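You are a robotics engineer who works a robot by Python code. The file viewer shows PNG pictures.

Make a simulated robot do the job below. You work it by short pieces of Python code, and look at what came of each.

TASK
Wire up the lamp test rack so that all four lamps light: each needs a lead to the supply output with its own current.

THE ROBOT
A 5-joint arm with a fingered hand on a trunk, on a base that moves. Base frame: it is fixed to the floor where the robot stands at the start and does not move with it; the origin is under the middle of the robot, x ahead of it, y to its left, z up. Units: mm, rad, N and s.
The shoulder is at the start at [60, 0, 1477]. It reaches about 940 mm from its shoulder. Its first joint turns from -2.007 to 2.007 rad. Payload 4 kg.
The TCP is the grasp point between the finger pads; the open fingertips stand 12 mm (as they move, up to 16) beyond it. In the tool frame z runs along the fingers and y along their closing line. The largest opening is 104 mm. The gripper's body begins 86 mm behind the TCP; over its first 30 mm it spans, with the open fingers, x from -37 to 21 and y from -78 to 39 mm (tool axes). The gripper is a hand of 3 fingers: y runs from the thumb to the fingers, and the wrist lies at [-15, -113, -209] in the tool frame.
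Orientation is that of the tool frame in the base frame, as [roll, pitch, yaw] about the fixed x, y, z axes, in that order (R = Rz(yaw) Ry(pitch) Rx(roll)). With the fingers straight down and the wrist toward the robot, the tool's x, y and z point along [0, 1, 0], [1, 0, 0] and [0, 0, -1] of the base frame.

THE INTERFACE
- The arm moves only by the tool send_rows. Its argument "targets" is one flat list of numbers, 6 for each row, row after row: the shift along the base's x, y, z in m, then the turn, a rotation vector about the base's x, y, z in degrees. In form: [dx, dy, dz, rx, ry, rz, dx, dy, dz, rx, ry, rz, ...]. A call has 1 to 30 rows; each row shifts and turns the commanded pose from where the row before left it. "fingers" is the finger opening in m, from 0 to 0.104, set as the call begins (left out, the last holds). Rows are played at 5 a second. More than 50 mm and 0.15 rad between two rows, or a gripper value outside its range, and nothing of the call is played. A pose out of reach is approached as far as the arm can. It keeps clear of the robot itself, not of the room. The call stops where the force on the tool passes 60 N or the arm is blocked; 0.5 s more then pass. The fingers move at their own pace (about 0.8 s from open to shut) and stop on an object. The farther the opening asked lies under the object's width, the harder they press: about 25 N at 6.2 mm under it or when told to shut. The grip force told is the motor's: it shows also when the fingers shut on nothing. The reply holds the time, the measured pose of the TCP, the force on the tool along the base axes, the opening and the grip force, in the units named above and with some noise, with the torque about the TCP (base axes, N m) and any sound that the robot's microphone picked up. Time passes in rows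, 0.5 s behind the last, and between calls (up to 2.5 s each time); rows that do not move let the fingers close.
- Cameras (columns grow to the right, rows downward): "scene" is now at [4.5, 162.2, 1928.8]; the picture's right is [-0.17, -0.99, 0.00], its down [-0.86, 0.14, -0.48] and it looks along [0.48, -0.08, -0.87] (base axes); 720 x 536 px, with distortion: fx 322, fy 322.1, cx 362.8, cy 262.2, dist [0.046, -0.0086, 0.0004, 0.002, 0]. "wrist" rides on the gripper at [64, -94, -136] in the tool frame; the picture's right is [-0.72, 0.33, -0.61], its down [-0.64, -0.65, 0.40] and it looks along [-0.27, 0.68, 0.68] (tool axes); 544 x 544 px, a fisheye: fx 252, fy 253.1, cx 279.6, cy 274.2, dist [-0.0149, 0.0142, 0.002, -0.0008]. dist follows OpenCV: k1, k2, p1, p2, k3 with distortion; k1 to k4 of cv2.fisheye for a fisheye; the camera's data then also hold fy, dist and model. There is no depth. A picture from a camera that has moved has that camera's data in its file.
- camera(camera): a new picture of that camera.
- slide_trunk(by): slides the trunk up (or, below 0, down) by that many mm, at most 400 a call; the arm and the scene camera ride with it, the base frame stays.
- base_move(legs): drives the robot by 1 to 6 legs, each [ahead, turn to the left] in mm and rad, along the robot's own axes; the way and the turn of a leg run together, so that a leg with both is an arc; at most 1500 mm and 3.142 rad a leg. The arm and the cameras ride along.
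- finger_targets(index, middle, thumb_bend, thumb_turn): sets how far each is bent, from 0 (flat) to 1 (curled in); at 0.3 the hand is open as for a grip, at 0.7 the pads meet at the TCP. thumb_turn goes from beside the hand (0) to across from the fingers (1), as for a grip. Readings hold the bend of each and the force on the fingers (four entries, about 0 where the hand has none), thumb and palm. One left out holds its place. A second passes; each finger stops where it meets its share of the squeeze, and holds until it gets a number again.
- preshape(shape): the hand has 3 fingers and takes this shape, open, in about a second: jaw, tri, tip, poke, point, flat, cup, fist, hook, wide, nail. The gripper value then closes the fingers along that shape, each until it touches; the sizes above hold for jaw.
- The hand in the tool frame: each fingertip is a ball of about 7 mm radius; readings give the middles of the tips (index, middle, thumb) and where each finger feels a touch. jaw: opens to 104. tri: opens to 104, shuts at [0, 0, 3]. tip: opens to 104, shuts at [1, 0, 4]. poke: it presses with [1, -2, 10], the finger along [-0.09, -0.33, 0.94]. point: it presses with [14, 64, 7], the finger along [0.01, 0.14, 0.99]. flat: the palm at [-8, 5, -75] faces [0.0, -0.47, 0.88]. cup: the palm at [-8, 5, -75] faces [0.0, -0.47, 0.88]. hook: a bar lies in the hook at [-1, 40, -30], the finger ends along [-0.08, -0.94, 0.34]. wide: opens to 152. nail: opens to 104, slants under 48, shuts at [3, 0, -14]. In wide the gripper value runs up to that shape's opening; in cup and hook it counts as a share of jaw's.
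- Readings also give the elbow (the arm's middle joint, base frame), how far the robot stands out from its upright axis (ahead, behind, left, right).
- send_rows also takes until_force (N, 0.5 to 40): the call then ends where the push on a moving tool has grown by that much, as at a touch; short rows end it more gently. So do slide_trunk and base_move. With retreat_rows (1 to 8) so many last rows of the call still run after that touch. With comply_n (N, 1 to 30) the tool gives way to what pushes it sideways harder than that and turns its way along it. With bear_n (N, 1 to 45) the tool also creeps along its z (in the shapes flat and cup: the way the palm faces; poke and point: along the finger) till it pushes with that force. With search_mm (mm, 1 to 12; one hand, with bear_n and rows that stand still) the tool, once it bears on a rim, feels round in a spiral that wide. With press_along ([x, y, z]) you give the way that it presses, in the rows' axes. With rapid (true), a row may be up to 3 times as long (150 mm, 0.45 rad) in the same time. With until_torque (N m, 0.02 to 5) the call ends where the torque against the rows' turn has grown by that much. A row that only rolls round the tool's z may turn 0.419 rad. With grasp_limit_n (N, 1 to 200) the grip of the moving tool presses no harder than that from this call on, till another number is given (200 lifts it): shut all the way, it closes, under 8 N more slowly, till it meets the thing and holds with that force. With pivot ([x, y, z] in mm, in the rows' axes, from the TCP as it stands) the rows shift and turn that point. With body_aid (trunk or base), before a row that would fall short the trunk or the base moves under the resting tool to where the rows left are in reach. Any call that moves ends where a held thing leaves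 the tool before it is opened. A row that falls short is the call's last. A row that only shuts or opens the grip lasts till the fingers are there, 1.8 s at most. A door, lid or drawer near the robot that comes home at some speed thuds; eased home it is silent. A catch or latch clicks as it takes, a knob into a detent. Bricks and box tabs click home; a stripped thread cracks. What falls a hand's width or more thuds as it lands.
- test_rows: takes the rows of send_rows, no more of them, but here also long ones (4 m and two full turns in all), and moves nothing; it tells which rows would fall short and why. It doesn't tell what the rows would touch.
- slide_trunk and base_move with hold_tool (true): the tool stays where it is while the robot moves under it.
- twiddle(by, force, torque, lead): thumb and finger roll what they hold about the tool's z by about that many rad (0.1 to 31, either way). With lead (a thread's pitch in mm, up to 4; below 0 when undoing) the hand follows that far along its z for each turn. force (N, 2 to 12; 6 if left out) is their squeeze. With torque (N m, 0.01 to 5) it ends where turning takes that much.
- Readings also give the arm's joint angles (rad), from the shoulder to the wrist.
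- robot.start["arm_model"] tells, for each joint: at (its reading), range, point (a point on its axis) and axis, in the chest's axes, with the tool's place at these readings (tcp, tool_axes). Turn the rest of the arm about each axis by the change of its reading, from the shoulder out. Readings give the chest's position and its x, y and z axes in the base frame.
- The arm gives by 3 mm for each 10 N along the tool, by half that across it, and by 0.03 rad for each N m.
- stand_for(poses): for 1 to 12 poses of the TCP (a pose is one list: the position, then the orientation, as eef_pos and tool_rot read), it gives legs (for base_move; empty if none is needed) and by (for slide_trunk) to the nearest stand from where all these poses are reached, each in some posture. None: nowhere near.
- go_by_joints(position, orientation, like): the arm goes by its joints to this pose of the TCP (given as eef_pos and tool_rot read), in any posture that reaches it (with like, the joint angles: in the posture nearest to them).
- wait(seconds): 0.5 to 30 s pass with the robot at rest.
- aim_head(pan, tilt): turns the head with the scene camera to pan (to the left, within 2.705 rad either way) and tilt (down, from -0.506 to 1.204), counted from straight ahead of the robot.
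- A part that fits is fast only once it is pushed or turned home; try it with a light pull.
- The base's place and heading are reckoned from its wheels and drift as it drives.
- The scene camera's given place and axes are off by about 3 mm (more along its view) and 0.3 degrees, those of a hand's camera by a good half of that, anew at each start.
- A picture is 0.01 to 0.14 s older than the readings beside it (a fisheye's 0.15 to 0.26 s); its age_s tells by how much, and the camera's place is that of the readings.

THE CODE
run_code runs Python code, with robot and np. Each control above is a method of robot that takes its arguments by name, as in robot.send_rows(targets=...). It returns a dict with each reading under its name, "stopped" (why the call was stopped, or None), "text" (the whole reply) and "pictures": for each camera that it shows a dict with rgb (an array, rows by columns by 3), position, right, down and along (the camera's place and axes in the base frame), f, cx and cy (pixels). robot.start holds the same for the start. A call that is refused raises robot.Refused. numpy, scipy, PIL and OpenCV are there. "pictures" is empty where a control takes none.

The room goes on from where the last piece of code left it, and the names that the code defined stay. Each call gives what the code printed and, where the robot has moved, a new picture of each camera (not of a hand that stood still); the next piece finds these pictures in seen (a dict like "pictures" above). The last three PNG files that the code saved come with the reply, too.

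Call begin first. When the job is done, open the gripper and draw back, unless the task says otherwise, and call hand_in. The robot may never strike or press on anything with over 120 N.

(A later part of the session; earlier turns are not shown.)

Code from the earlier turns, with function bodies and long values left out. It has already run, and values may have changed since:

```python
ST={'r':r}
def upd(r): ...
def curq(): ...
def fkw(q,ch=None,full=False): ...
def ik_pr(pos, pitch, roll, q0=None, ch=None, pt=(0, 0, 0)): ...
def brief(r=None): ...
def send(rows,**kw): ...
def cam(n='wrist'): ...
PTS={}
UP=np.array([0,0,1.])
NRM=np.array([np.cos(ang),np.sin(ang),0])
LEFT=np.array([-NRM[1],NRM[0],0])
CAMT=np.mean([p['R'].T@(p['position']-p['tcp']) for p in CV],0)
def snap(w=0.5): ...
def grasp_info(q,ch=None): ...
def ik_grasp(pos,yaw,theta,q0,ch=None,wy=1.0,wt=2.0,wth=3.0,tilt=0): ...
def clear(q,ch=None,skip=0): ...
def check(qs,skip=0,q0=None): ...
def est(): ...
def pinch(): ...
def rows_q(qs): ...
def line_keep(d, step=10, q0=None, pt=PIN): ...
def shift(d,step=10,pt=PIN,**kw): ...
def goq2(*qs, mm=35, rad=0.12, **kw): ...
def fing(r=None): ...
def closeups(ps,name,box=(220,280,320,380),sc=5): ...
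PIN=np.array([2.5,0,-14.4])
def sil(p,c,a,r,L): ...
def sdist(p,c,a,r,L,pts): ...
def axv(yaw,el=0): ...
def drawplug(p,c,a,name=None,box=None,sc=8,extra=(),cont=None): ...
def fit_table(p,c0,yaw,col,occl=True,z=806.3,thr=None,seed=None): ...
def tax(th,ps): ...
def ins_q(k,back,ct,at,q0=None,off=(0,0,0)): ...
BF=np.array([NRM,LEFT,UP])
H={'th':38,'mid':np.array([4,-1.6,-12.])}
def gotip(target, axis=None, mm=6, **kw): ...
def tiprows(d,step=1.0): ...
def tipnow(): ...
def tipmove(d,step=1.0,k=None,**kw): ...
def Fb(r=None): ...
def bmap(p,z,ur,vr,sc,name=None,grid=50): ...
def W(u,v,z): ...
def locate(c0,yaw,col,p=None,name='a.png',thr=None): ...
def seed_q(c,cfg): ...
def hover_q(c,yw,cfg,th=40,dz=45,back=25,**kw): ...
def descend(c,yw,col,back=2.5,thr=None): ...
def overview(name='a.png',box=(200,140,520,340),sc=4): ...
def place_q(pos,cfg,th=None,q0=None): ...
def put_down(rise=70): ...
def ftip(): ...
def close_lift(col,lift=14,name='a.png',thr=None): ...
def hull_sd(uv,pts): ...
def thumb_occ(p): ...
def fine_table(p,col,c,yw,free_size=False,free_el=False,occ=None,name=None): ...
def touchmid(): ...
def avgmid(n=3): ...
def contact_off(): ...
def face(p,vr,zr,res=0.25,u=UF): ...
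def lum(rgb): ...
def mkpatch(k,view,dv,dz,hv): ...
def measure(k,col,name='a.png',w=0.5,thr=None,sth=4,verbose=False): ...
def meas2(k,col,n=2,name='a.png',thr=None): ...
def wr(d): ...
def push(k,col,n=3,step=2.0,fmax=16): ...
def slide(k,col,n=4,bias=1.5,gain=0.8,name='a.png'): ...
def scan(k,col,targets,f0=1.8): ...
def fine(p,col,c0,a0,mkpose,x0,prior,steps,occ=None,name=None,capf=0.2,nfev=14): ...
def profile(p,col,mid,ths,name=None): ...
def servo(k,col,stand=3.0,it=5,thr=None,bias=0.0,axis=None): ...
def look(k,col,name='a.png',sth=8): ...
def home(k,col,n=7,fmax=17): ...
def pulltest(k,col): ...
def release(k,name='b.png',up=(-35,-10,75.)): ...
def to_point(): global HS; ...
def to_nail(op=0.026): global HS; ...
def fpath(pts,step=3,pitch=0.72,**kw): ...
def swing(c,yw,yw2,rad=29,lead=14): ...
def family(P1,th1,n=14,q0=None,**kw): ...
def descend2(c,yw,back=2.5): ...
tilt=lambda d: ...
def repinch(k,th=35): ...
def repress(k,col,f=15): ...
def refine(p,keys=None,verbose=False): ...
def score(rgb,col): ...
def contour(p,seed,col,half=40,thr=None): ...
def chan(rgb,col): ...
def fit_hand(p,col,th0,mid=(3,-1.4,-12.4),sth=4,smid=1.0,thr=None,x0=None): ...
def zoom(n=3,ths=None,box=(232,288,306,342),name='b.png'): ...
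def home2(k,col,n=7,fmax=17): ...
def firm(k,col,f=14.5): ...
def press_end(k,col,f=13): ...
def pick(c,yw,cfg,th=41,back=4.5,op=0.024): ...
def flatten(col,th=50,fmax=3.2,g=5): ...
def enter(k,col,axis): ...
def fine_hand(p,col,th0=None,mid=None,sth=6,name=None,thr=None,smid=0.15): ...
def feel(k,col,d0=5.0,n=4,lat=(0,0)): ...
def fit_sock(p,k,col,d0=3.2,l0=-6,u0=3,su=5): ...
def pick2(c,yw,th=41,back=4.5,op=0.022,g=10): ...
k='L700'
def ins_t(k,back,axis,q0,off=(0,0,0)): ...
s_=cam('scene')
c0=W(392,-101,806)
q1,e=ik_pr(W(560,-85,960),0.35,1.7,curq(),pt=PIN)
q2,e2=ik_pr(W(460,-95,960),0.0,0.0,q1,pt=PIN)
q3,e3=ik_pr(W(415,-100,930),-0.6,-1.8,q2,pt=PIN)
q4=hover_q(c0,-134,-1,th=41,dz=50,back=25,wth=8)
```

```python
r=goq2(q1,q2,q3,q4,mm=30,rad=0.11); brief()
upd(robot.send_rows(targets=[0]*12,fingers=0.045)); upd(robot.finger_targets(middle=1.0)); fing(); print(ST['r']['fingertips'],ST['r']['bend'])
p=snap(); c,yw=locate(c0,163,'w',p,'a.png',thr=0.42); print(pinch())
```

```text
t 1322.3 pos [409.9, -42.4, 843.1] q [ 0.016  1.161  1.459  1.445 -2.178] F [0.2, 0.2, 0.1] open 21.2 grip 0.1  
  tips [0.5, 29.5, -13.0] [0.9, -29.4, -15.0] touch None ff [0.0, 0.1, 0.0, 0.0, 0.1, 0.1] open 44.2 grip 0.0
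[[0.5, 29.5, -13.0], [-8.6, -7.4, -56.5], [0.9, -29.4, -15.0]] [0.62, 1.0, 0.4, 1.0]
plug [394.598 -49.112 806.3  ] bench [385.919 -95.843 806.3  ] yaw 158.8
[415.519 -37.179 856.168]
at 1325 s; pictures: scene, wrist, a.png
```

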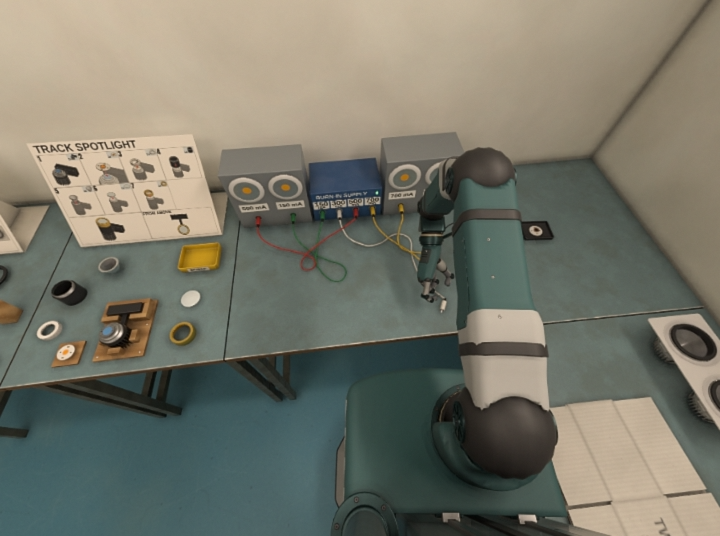

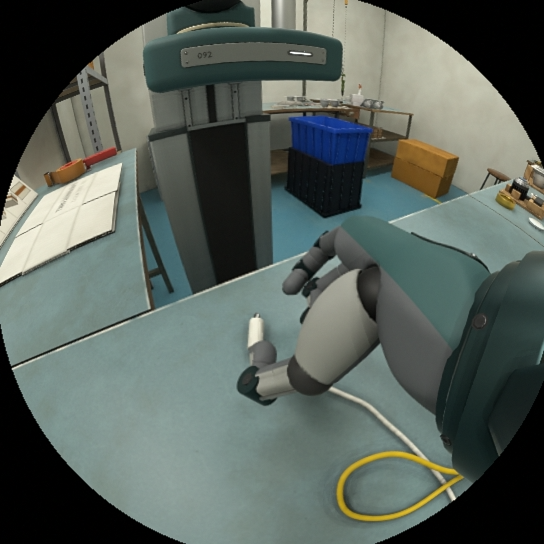

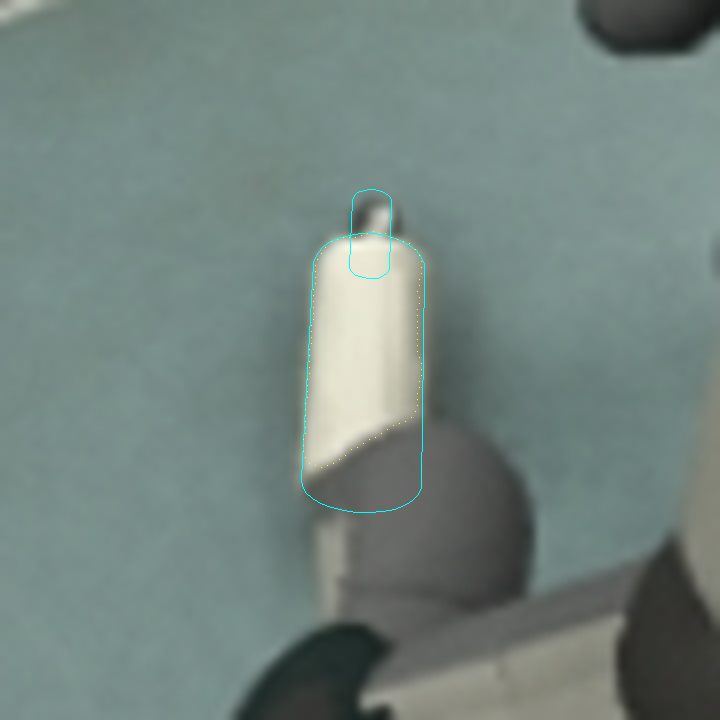

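```python
IDX=np.array([0.5,29.5,-13.0]); hv=lambda d:np.array([np.cos(np.radians(d)),np.sin(np.radians(d)),0])
def idx(): P_,R_=est(); return P_+R_@IDX
def thb(): P_,R_=est(); return P_+R_@np.array([0.9,-29.4,-15.])
st=c+hv(yw)*10+hv(yw-90)*20; print(st, idx())
d=st-idx(); d[2]=826-pinch()[2]
qq=line_keep(d,8,pt=PIN); print(grasp_info(qq[-1]),clear(qq[-1],skip=2))
r=send(rows_q(qq)); upd(robot.wait(seconds=0.5)); print(idx(),thb(),grasp_info(curq()))
p=snap(); c,yw=locate(c,yw,'w',p,'a.png',thr=0.42)
```

```text
[392.504 -26.85  806.3  ] [393.911 -17.075 853.893]
{'yaw': np.float64(-132.9058031796227), 'theta': np.float64(40.49700716536298), 'ytilt': np.float64(0.6979229015963009)} ((np.float64(13.971098942259005), '5'), (np.float64(88.65562201172372), '15'))
[395.679 -27.09  824.892] [439.513 -66.472 825.895] {'yaw': np.float64(-132.87750612580598), 'theta': np.float64(40.40945157331139), 'ytilt': np.float64(0.7033156454837807)}
plug [394.341 -49.432 806.3  ] bench [385.626 -96.13  806.3  ] yaw 158.5
at 1327 s; pictures: scene, wrist, a.png
```

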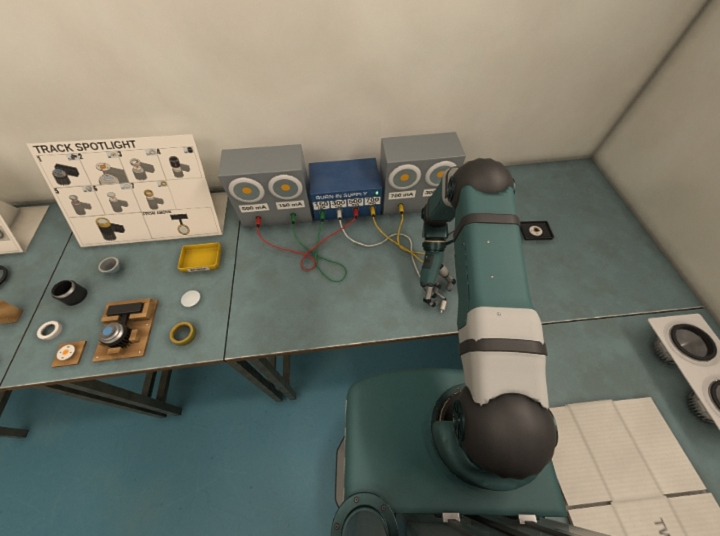

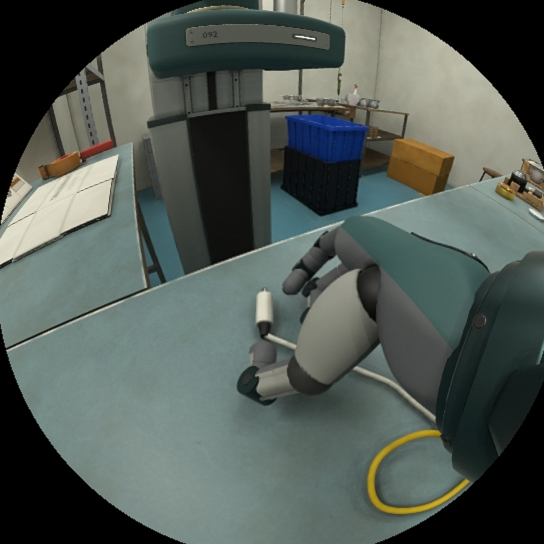

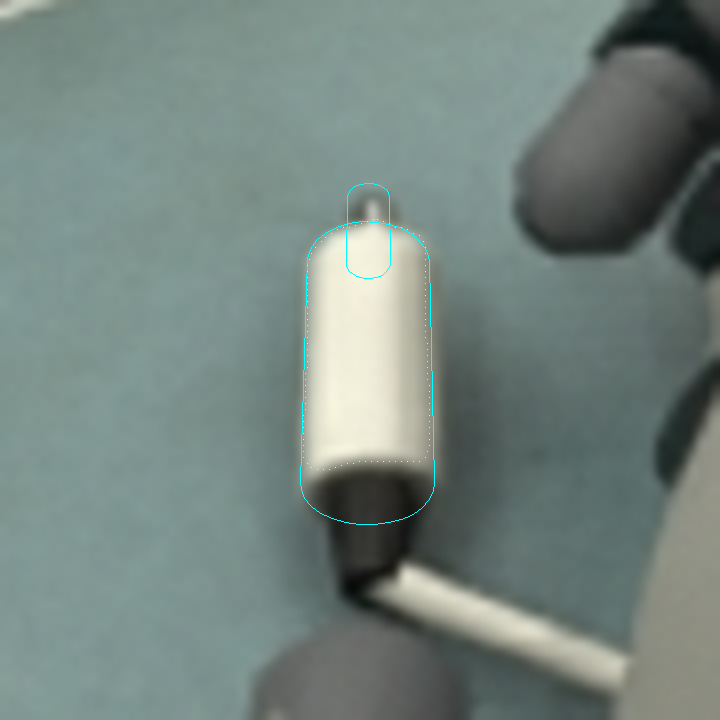

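```python
d=st-idx(); d[2]=0; shift(d+np.array([0,0,-8]),4)
r=shift([0,0,-14],2,until_force=2.0); brief(); fing(); print(pinch(),idx())
r=shift([0,0,2.0],1.0); upd(robot.wait(seconds=0.5)); print(pinch(),idx(),Fb())
pa=snap(0)
r=shift(hv(yw+90)*14,2,until_force=3); brief(); fing(); pb=snap(); print(idx())
c,yw=locate(c+hv(yw+90)*3,yw+12,'w',pb,'b.png',thr=0.42)
closeups([pa,pb],'a.png',box=(220,240,340,370),sc=4)
```

```text
t 1329.4 pos [408.9, -51.9, 797.0] q [ 0.042  1.278  1.379  1.412 -2.196] F [-0.3, 0.5, 1.0] open 44.2 grip 0.7 STOP: stopped in row 6: the force on the tool changed by as much as was asked; the commanded pose now lies on the row's line, as far along as the tool got
  tips [0.4, 28.5, -14.1] [0.9, -29.4, -15.0] touch [[-3.9, 24.7, -6.8], None, [-3.9, -32.3, -7.7]] ff [0.4, 0.0, 0.0, 0.1, 0.4, 0.0] open 44.2 grip 0.7
[413.823 -46.707 809.541] [392.557 -26.212 807.557]
[413.905 -46.84  810.577] [392.657 -26.328 808.577] [-0.013  0.062  0.35 ]
t 1332.7 pos [403.4, -65.3, 796.5] q [ 0.08   1.269  1.4    1.401 -2.218] F [0.6, 0.1, 0.2] open 44.2 grip 0.2  
  tips [1.2, 28.7, -12.8] [0.9, -29.4, -15.0] touch [None, None, [-3.1, -32.3, -7.1]] ff [0.0, 0.1, 0.1, 0.0, 0.5, 0.0] open 44.2 grip 0.2
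[387.409 -39.214 807.857]
plug [392.964 -54.541 806.3  ] bench [ 383.65  -101.038  806.3  ] yaw 166.8
at 1333 s; pictures: scene, wrist, b.png, a.png
```

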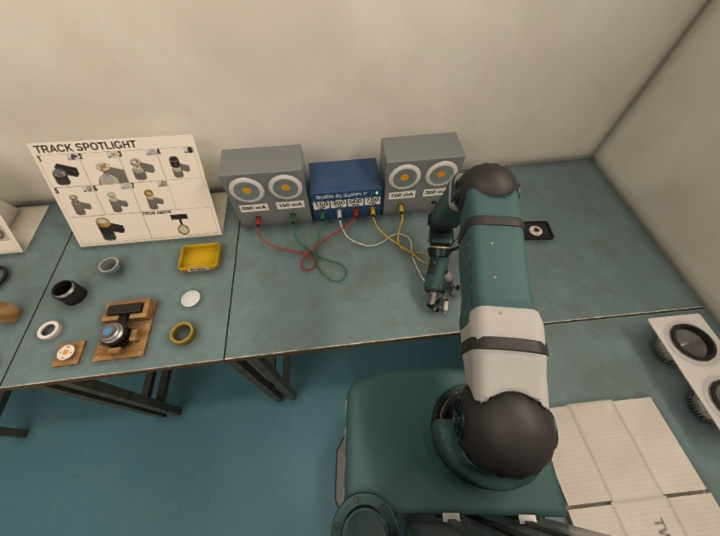

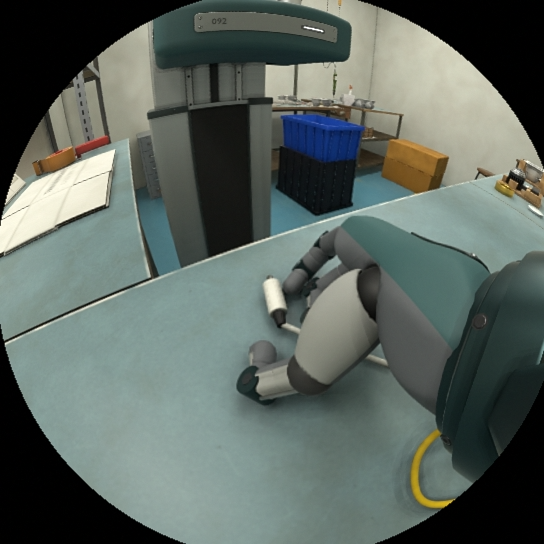

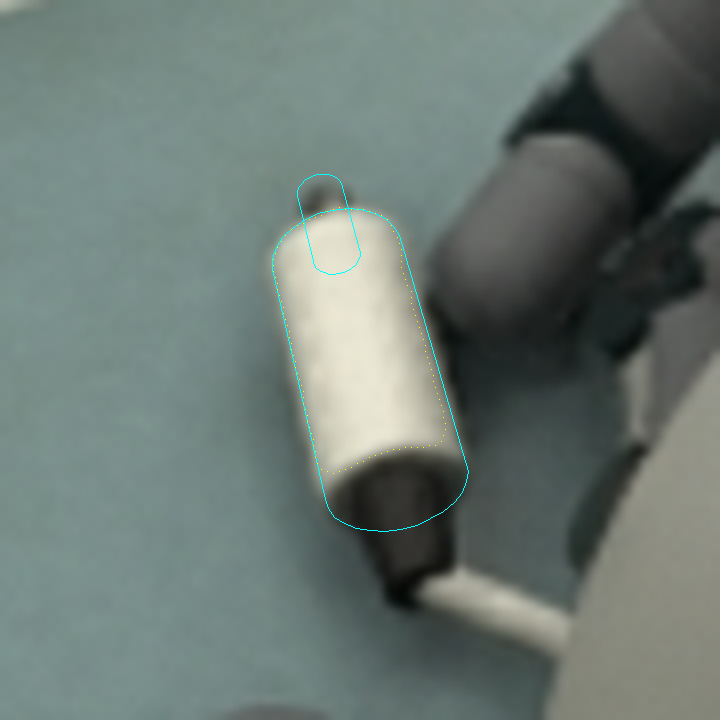

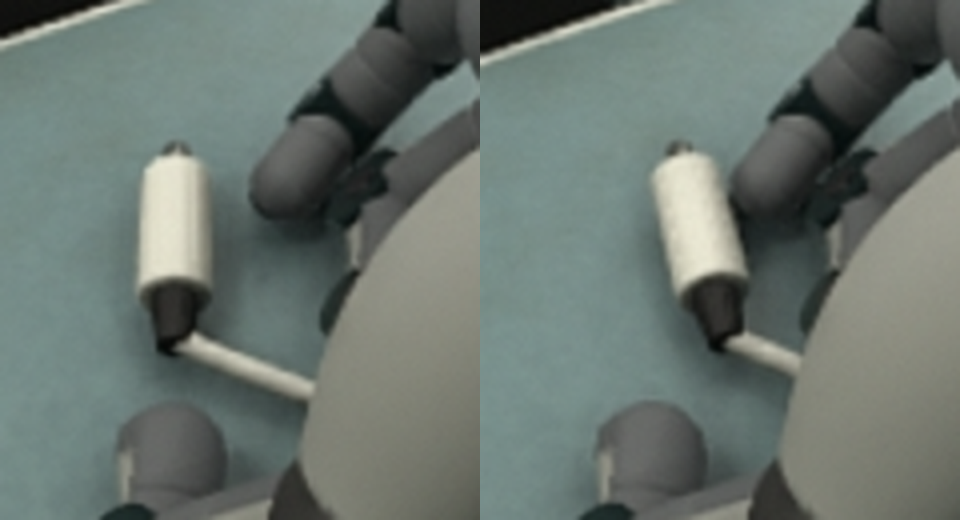

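```python
pics=[]
for i in range(9):
    gy=grasp_info(curq())['yaw']%360; err=gy-(yw%360)
    print('need',round(err,1))
    if err<3: break
    push=float(np.clip(err*0.45,2.5,7))
    tg=c+hv(yw)*10.5+hv(yw-90)*(13.5-push); d=tg-idx(); d[2]=811.3-pinch()[2]
    r=shift(d,2,until_force=3); pb=snap(); pics.append(pb)
    if r['stopped']: brief(); fing(); break
    c,yw=locate(c+hv(yw+90)*push*0.6,yw+push*1.5,'w',pb,'b.png',thr=0.42); print('   idx rel',(idx()-c)@hv(yw),(idx()-c)@hv(yw-90),idx()[2])
closeups(pics[-4:],'a.png',box=(220,240,340,370),sc=3)
```

```text
need 59.0
plug [392.945 -60.11  806.3  ] bench [ 382.966 -106.565  806.3  ] yaw 177.3
   idx rel 9.844155257157444 13.242690773824906 810.2071213446283
need 47.8
plug [391.827 -66.993 806.3  ] bench [ 381.035 -113.266  806.3  ] yaw 180.0
   idx rel 6.800537519632058 13.831553256098722 811.4850490525482
need 44.2
plug [394.438 -71.604 806.3  ] bench [ 383.077 -118.155  806.3  ] yaw 186.5
   idx rel 12.376853436834372 14.139615835181978 808.8573434915266
need 36.9
plug [395.023 -75.888 806.3  ] bench [ 383.146 -122.478  806.3  ] yaw 200.6
   idx rel 6.044581312855094 12.47211777120395 811.1414017311027
need 22.1
plug [394.319 -82.494 806.3  ] bench [ 381.659 -128.953  806.3  ] yaw 219.3
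   idx rel 1.9570836655210742 12.579448079218528 809.9369139486563
need 2.6
at 1343 s; pictures: scene, wrist, b.png, a.png
```

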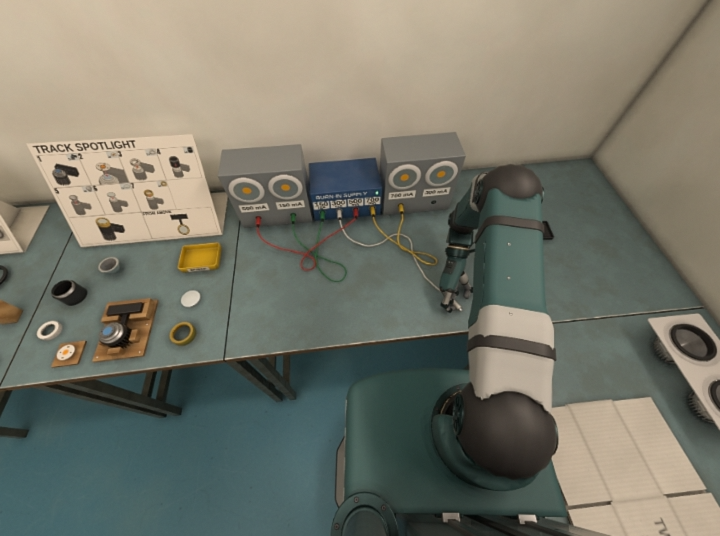

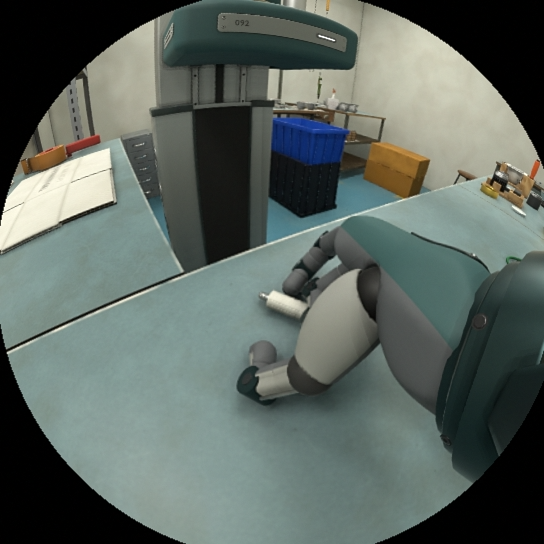

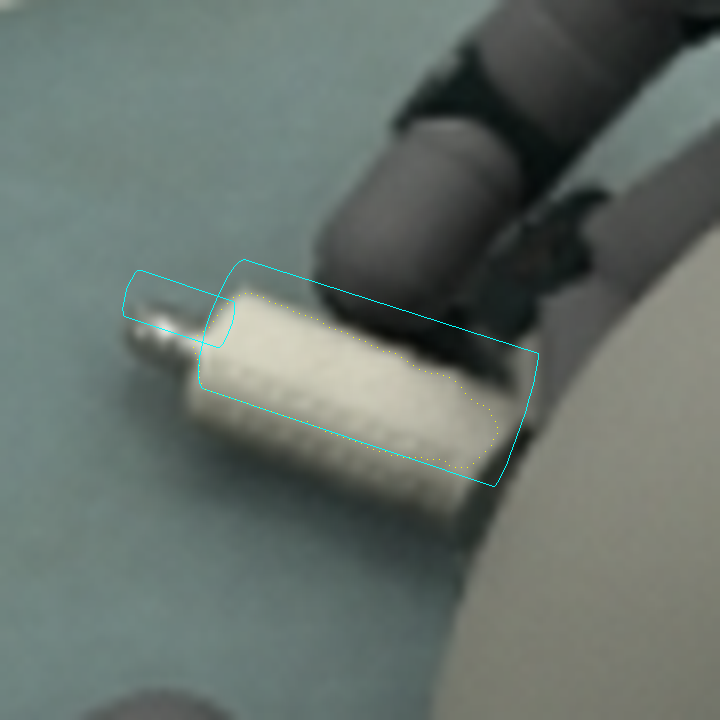

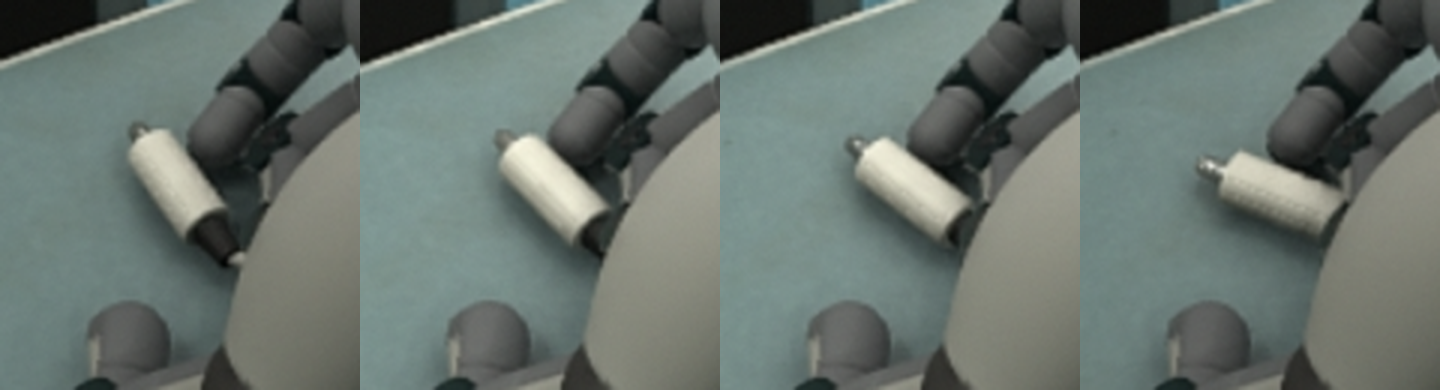

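```python
shift(hv(yw-90)*4+UP*2,2); shift([0,0,25],6)
qh=hover_q(c,yw,-1,th=41,dz=32,back=22,wth=8); check([qh]); goq2(qh,mm=10)
upd(robot.send_rows(targets=[0]*12,fingers=0.024)); upd(robot.finger_targets(middle=1.0))
p=snap(); c1,yw1=locate(c,yw,'w',p,'a.png',thr=0.42)
try: c2,yw2=locate(c,yw,'W',p,'b.png')
except Exception as ex: print(ex)
```

```text
grasp q [ 0.103  1.205  1.43   1.431 -2.175] {'yaw': -137.0, 'theta': 41.0, 'ytilt': -0.1}
clear bench 24 (5) rack 94 (15)
plug [398.153 -82.873 806.3  ] bench [ 385.421 -129.787  806.3  ] yaw 222.7
plug [404.628 -81.481 806.3  ] bench [ 392.016 -129.177  806.3  ] yaw 208.0
at 1349 s; pictures: scene, wrist, a.png, b.png
```

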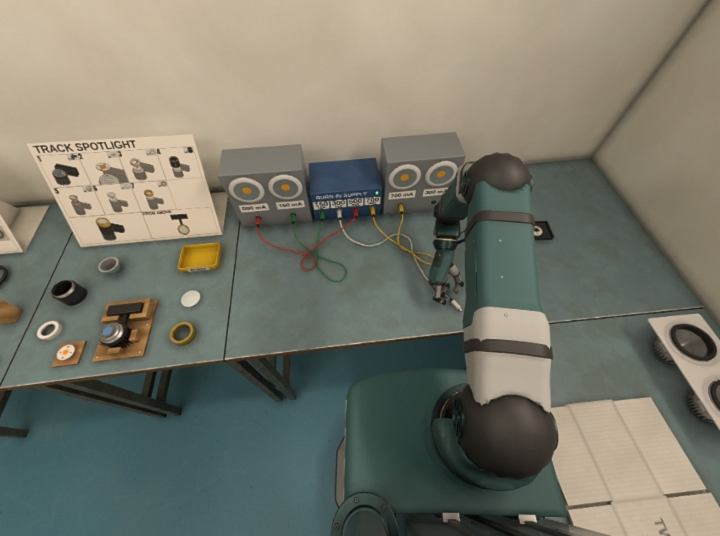

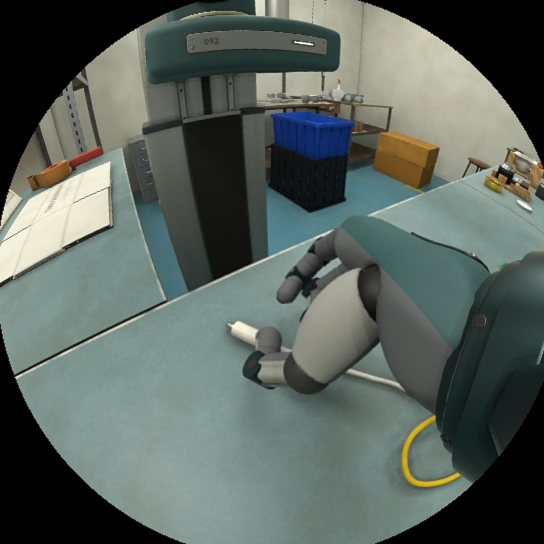

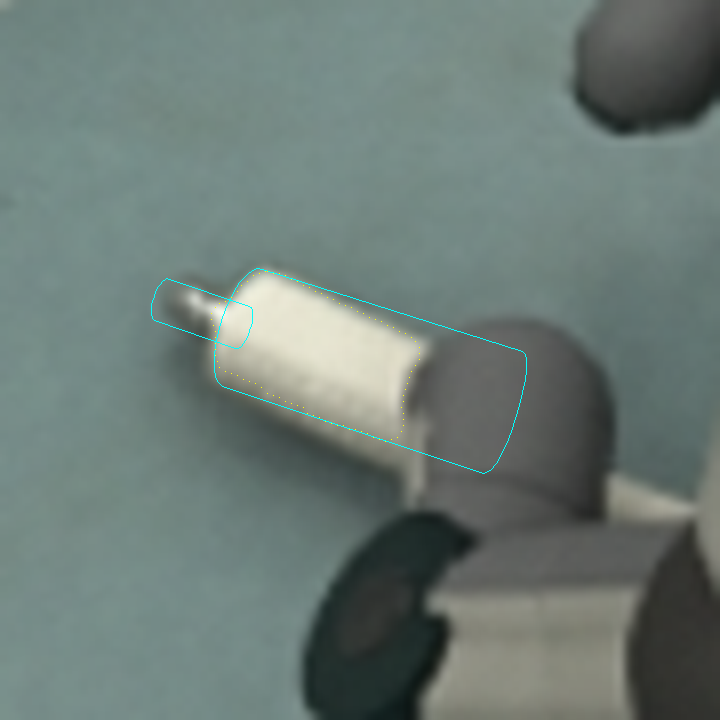

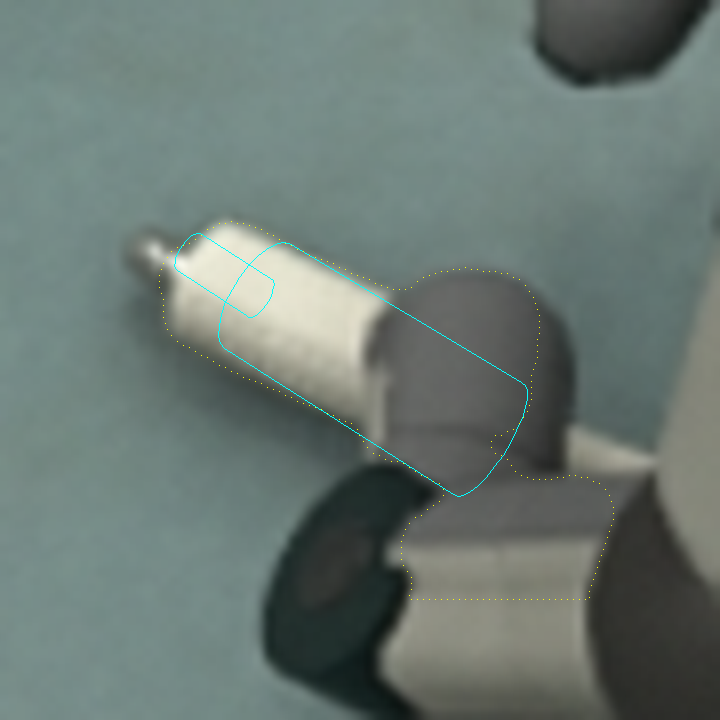

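```python
shift(-hv(222)*20+hv(222+90)*8+UP*(-6),6)
p=snap(); c1,yw1=locate(c1,218,'w',p,'a.png',thr=0.42)
try: c2,yw2=locate(c1,yw1,'W',p,'b.png')
except Exception as ex: print(ex)
```

```text
plug [398.953 -83.834 806.3  ] bench [ 386.101 -130.836  806.3  ] yaw 214.7
plug [396.092 -85.516 806.3  ] bench [ 383.059 -132.165  806.3  ] yaw 215.0
at 1350 s; pictures: scene, wrist, a.png, b.png
```

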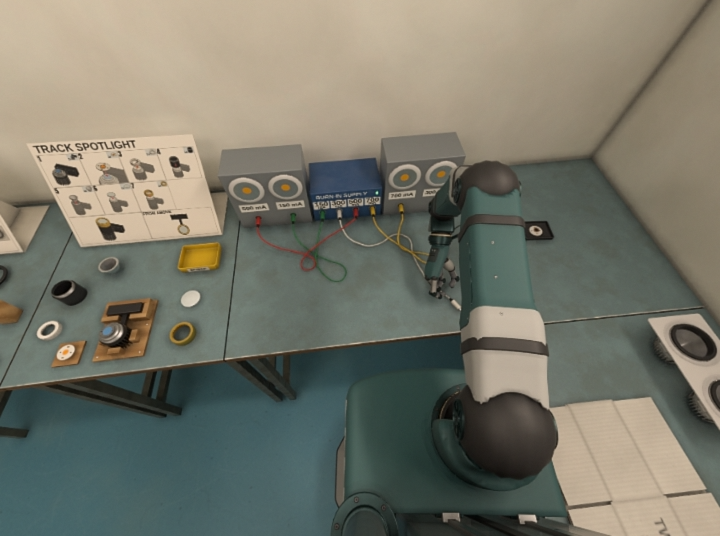

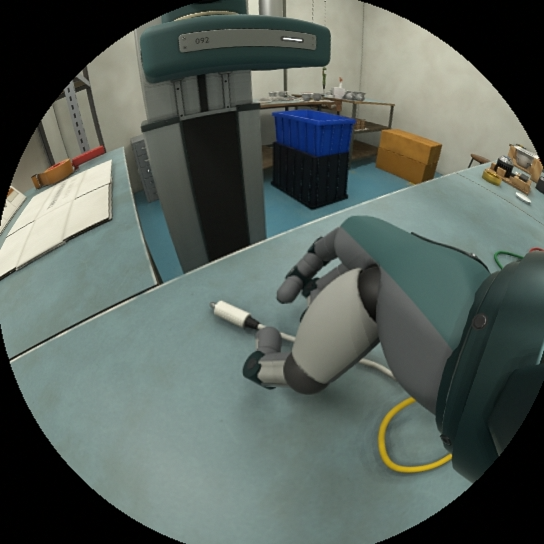

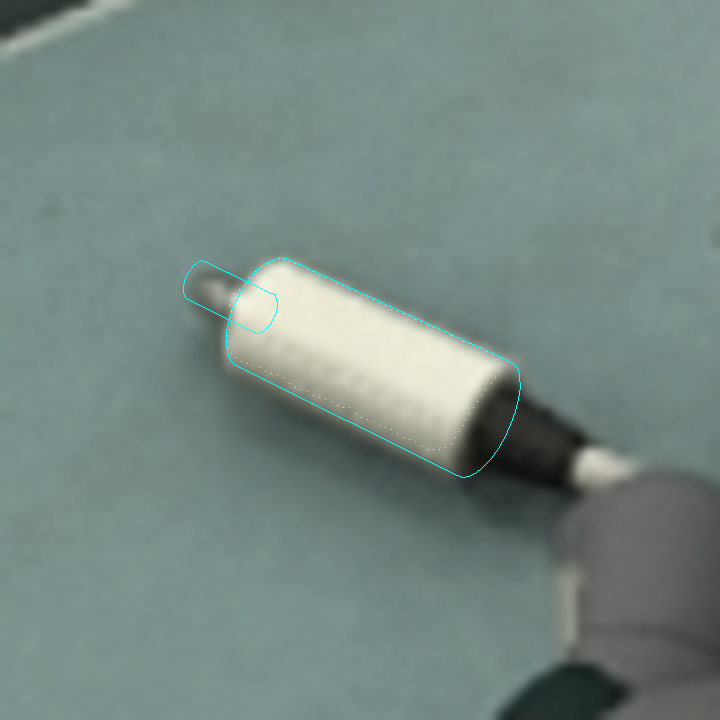

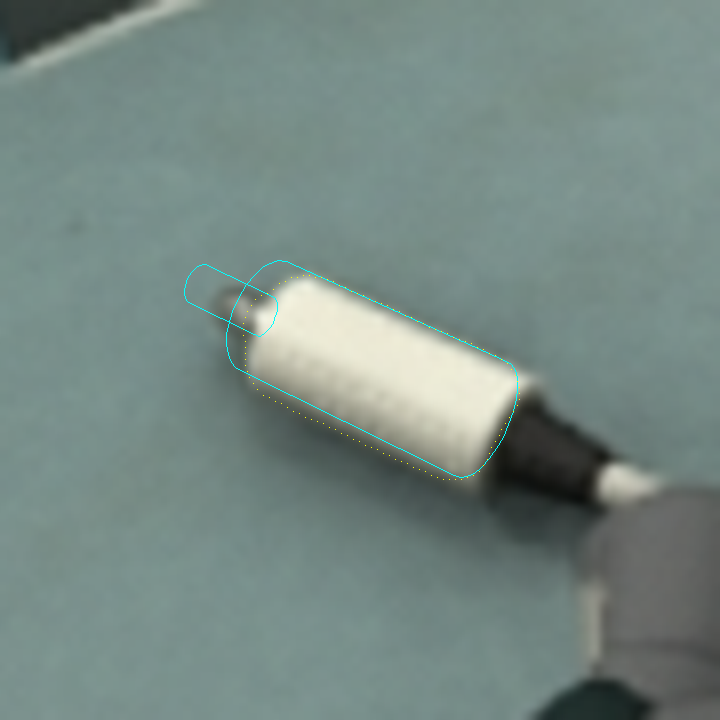

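```python
c,yw=c1.copy(),yw1-360
upd(robot.send_rows(targets=[0]*12,fingers=0.024))
pc=pick(c,yw,-1,th=44,back=2.5)
```

```text
[ 0.145  1.247  1.405  1.448 -2.127] {'yaw': -141.0, 'theta': 44.0, 'ytilt': -0.1}
clear bench 17 (5) rack 73 (15)
corr [0.859 0.482 0.   ] {'yaw': np.float64(-140.86019006617553), 'theta': np.float64(43.549171762721045), 'ytilt': np.float64(-0.0033304886622452083)}
t 1356.2 pos [393.4, -87.9, 796.3] q [ 0.147  1.293  1.374  1.429 -2.135] F [0.1, 0.1, 0.3] open 24.5 grip 0.0 STOP: stopped in row 7: the force on the tool changed by as much as was asked; the commanded pose now lies on the row's line, as far along as the tool got
  tips [3.2, 19.3, -14.1] [1.6, -19.9, -14.9] touch None ff [0.0, 0.0, 0.1, 0.0, 0.0, 0.1] open 24.5 grip 0.0
pinch [399.869 -82.786 808.68 ]
  tips [2.2, 19.0, -14.5] [1.6, -19.9, -14.9] touch [[-2.7, 22.1, -8.5], None, [-2.7, -21.9, -7.4]] ff [3.3, 0.1, 0.0, 0.0, 0.9, 0.0] open 23.8 grip 0.1
t 1359.2 pos [393.6, -87.9, 796.0] q [ 0.147  1.297  1.37   1.429 -2.135] F [-0.11, 0.16, 2.15] open 11.0 grip 3.7  
  tips [2.9, 10.6, -13.9] [2.7, -13.6, -15.3] touch [[3.6, 7.6, -10.9], [-10.5, -2.3, -28.0], [0.4, -8.5, -15.0]] ff [3.0, 0.5, 0.1, 0.0, 3.4, 0.1] open 11.0 grip 3.7
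[400.049 -82.753 807.926]
  tips [2.9, 10.6, -13.9] [3.8, -14.4, -15.0] touch [[4.2, 5.3, -11.7], None, [1.6, -8.1, -15.0]] ff [2.3, 0.0, 0.0, 0.0, 2.4, 0.0] open 10.1 grip 3.2
[  2.483  -1.533 -13.483]
at 1362 s; pictures: scene, wrist, a.png
```

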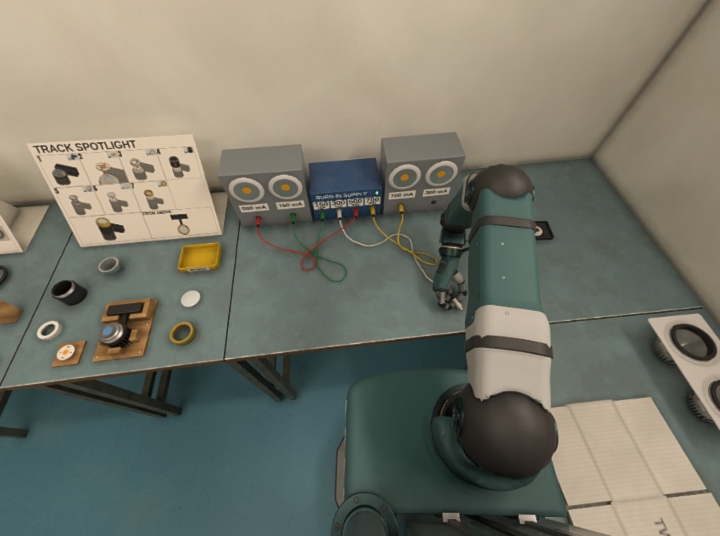

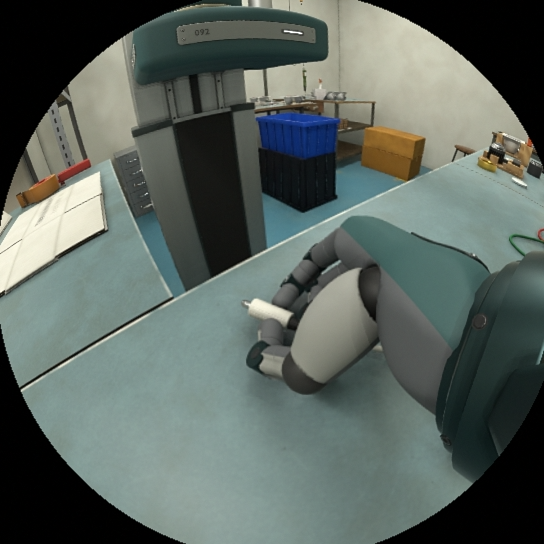

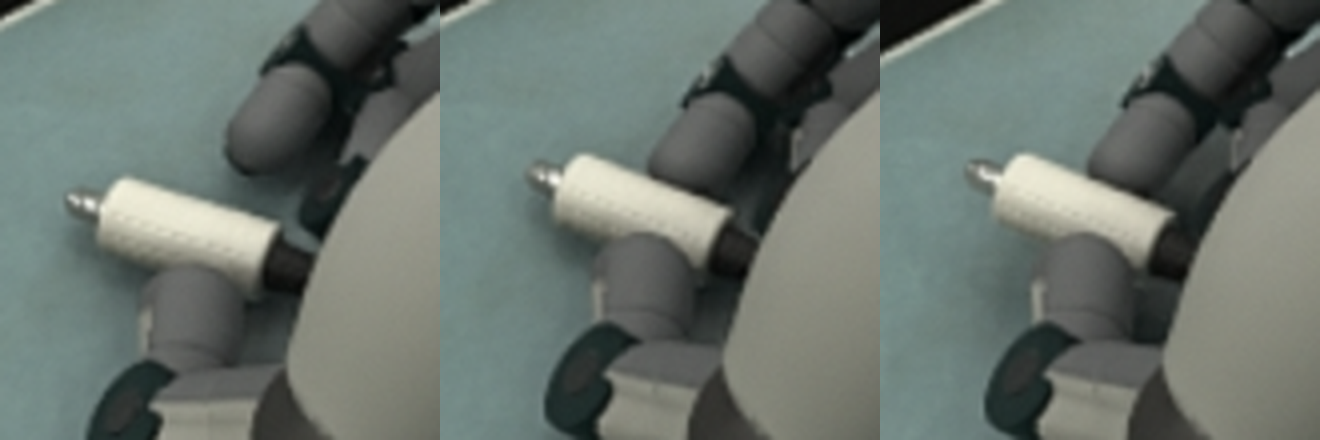

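```python
upd(robot.send_rows(targets=[0]*6*4,fingers=0,grasp_limit_n=12)); fing()
shift([0,0,12],4); print(avgmid(4)); fing()
k='L300'; H['k']=k; H['lock']=None; H['th']=36; H['sthc']=3; H['ct0']=H['mid']+tax(np.radians(36),0)*4; H['an0']=np.array([36.,-3.])
p=snap(); ct,at,an,e=fine_hand(p,'c',name='a.png'); print(ct,an,e)
closeups([p],'b.png',box=(220,270,320,350),sc=8)
```

```text
tips [4.2, 10.2, -13.1] [1.6, -14.4, -14.8] touch [[3.8, 4.8, -10.7], None, [0.6, -8.2, -14.0]] ff [4.5, 0.0, 0.0, 0.1, 4.5, 0.0] open 8.0 grip 4.9
[  2.737  -1.512 -13.175]
  tips [4.2, 10.2, -13.1] [4.1, -13.2, -15.6] touch [[3.4, 4.9, -12.0], None, [2.6, -8.0, -14.8]] ff [5.4, 0.0, 0.0, 0.1, 5.4, 0.0] open 7.6 grip 5.5
[  6.27   -2.107 -10.56 ] [31.961 -0.944] 63.66676785360574
at 1367 s; pictures: scene, wrist, a.png, b.png
```

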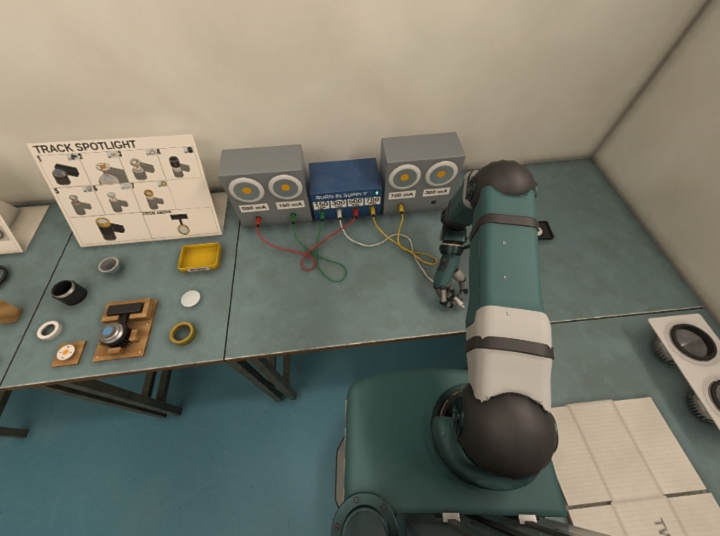

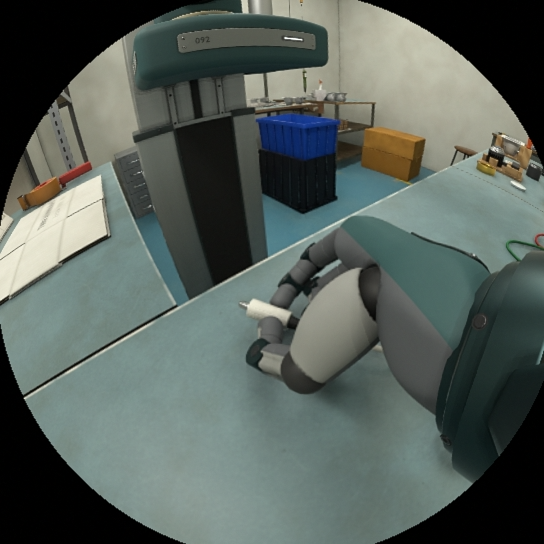

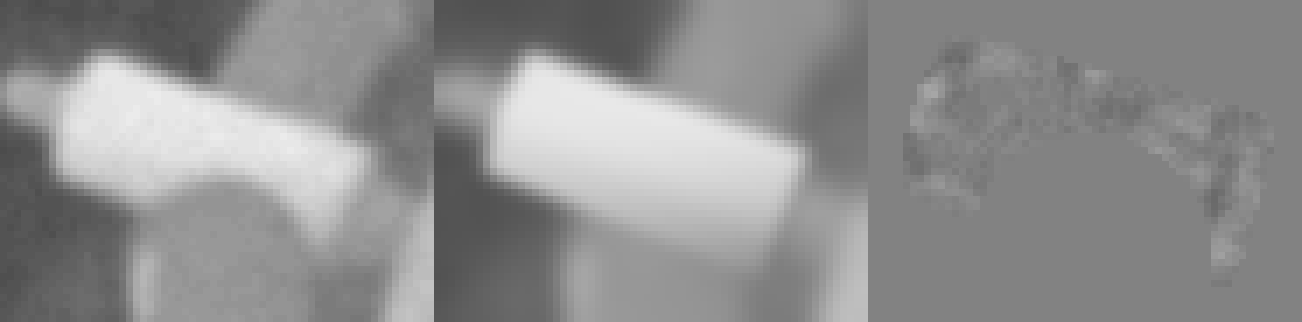

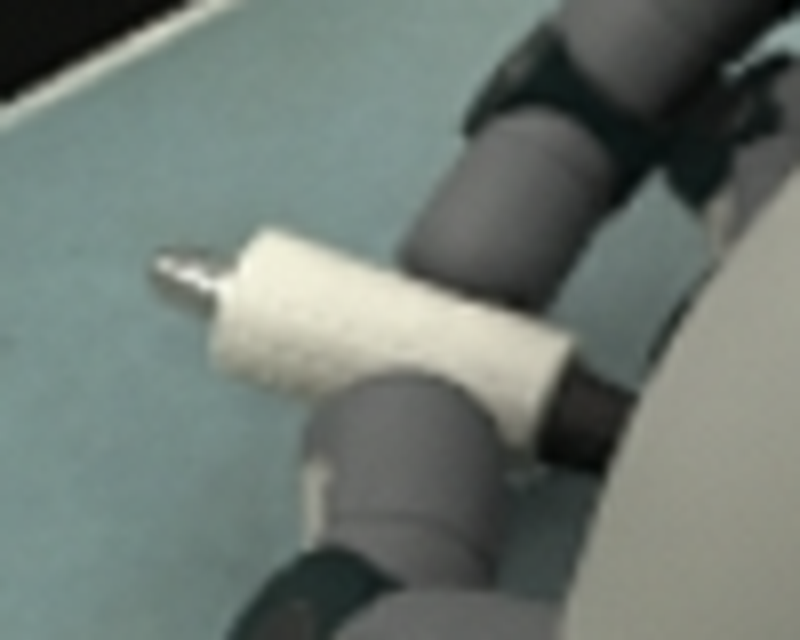

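```python
H['th']=32
upd(robot.send_rows(targets=[0]*6*4,fingers=0,grasp_limit_n=22)); fing()
pp=[]
for i in range(3):
    print(avgmid(4)); p=snap(0); ct,at,an,e=fine_hand(p,'c'); print(ct,an,e); pp.append(p); fing()
closeups(pp,'b.png',box=(220,270,320,350),sc=4)
```

```text
tips [4.2, 9.0, -13.3] [3.0, -12.7, -15.3] touch [[3.4, 5.4, -12.2], None, [2.1, -7.9, -13.8]] ff [7.8, 0.0, 0.0, 0.0, 7.8, 0.1] open 6.6 grip 9.7
[  3.062  -1.537 -13.05 ]
[  5.843  -2.666 -10.487] [32.646 -2.235] 42.989285653020296
  tips [4.2, 9.0, -13.3] [3.0, -12.7, -15.3] touch [[3.7, 4.2, -11.4], None, [2.3, -8.6, -14.4]] ff [7.8, 0.0, 0.1, 0.0, 7.9, 0.1] open 6.6 grip 10.3
[  2.975  -1.875 -12.95 ]
[  6.181  -2.813 -10.29 ] [30.826  0.495] 62.06891057991107
  tips [3.2, 8.6, -14.1] [4.4, -14.0, -15.2] touch [[3.8, 4.4, -11.8], None, [2.0, -9.0, -13.7]] ff [8.2, 0.0, 0.1, 0.0, 8.0, 0.0] open 6.5 grip 10.1
[  2.788  -2.375 -13.262]
[  6.138  -3.074 -10.637] [31.331  0.518] 59.96119809275861
  tips [3.2, 8.6, -14.1] [2.6, -13.1, -15.0] touch [[3.7, 4.5, -12.0], None, [1.8, -8.2, -15.0]] ff [8.3, 0.0, 0.0, 0.1, 8.5, 0.1] open 6.5 grip 10.0
at 1374 s; pictures: scene, wrist, b.png
```

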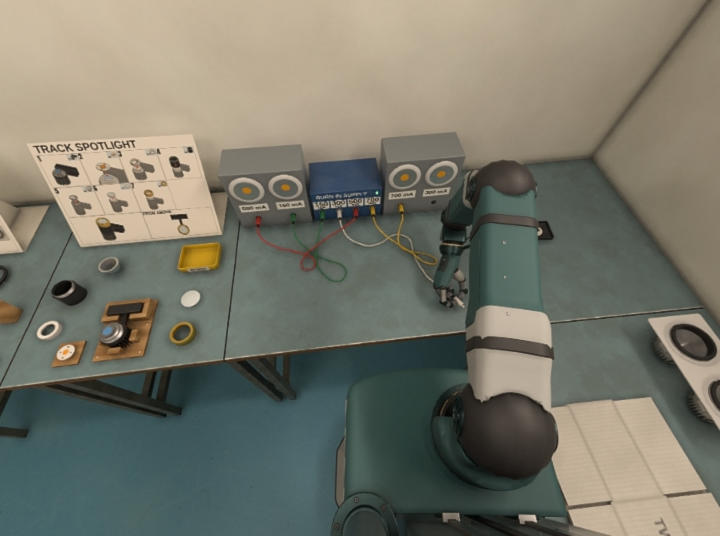

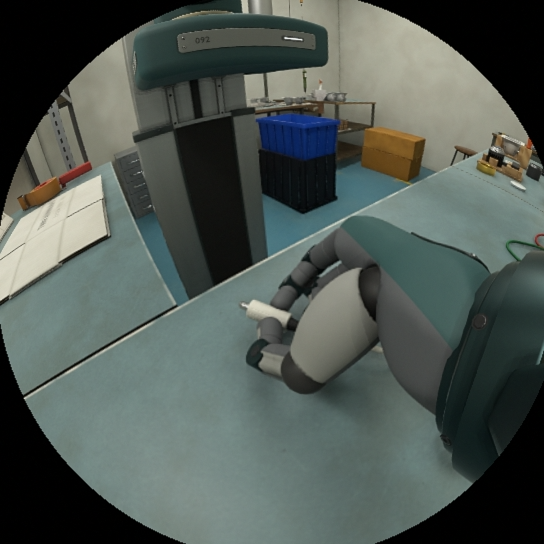

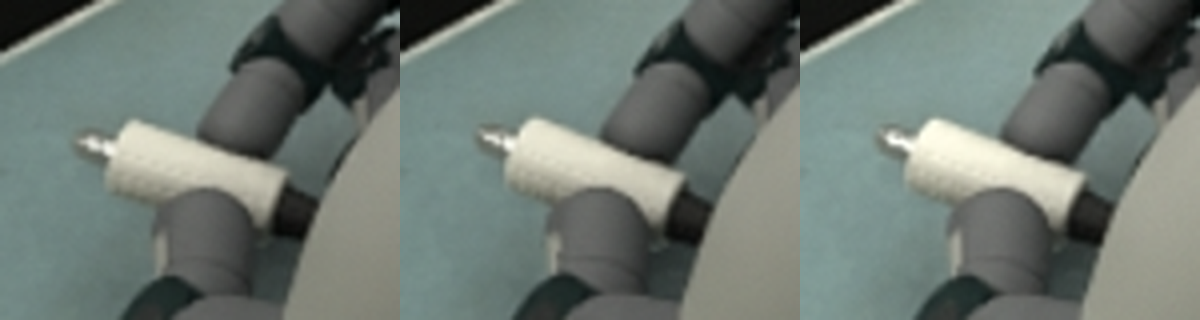

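```python
upd(robot.send_rows(targets=[0]*6*3,fingers=0,grasp_limit_n=14))
H['ct']=H['ct0'].copy(); H['at']=tax(*np.radians([31.5,-2]))
print(curq(),np.pi-curq()[1:4].sum(),BF@pinch())
qa,e=ik_pr(W(420,-125,890),-0.8,-2.1,curq(),pt=PIN)
qb,e=ik_pr(W(465,-135,925),-0.5,-1.3,qa,pt=PIN)
qc,e=ik_pr(W(490,-150,930),-0.1,-0.2,qb,pt=PIN)
qd,e=ik_pr(W(540,-160,925),0.2,0.9,qc,pt=PIN)
q5=ins_t(k,55,tilt(4),np.array([0.1,0.9,1.75,0.15,1.9]),off=(0,0,30))
for q in (qa,qb,qc,qd,q5):
    P_,R_=fkw(q); print(q.round(2),BF@(R_@H['at']),[(round(a),b) for a,b in clear(q,skip=2)])
check([qa,qb,qc,qd,q5])
for t in (0,2,4,6):
    q=ins_t(k,0,tilt(t),q5); P_,R_=fkw(q); c_=P_+R_@CAMT
    print(t,q.round(3),'cam-face',round((PTS[k]-c_)@NRM,1),'cam v',round(c_@LEFT),'camz',round(c_[2]),[(round(a),b) for a,b in clear(q,skip=2)], 'ray',BF@(R_@((H['mid']-CAMT)/np.linalg.norm(H['mid']-CAMT))))
```

```text
[ 0.145  1.243  1.412  1.442 -2.133] -0.9554073464102073 [ 387.721 -129.342  827.896]
[ 0.11  1.04  1.51  1.39 -2.1 ] [-0.824 -0.551  0.128] [(83, '5'), (92, '15')]
[ 0.14  0.92  1.51  1.21 -1.3 ] [-0.984  0.152  0.09 ] [(102, '2'), (104, '15')]
[ 0.23  0.74  1.73  0.77 -0.2 ] [-0.249  0.905 -0.344] [(107, '3'), (147, '11')]
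[0.25 0.66 1.91 0.37 0.9 ] [ 0.778  0.554 -0.298] [(109, '3'), (149, '16')]
[ 0.15  0.91  1.76 -0.02  1.66] [ 0.998 -0.003  0.07 ] [(53, '3'), (66, '5')]
clear bench 17 (5) rack 66 (5)
0 [0.129 1.076 1.445 0.2   1.681] cam-face 35.3 cam v -150 camz 1010 [(24, '3'), (8, '16')] ray [ 0.05   0.036 -0.998]
2 [0.129 1.073 1.472 0.14  1.683] cam-face 41.0 cam v -149 camz 1008 [(23, '3'), (10, '5')] ray [ 0.085  0.028 -0.996]
4 [0.129 1.073 1.497 0.08  1.686] cam-face 46.7 cam v -148 camz 1007 [(22, '3'), (11, '5')] ray [ 0.12   0.021 -0.993]
6 [0.129 1.073 1.52  0.02  1.689] cam-face 52.3 cam v -146 camz 1005 [(21, '3'), (11, '5')] ray [ 0.154  0.013 -0.988]
at 1375 s; pictures: scene, wrist
```

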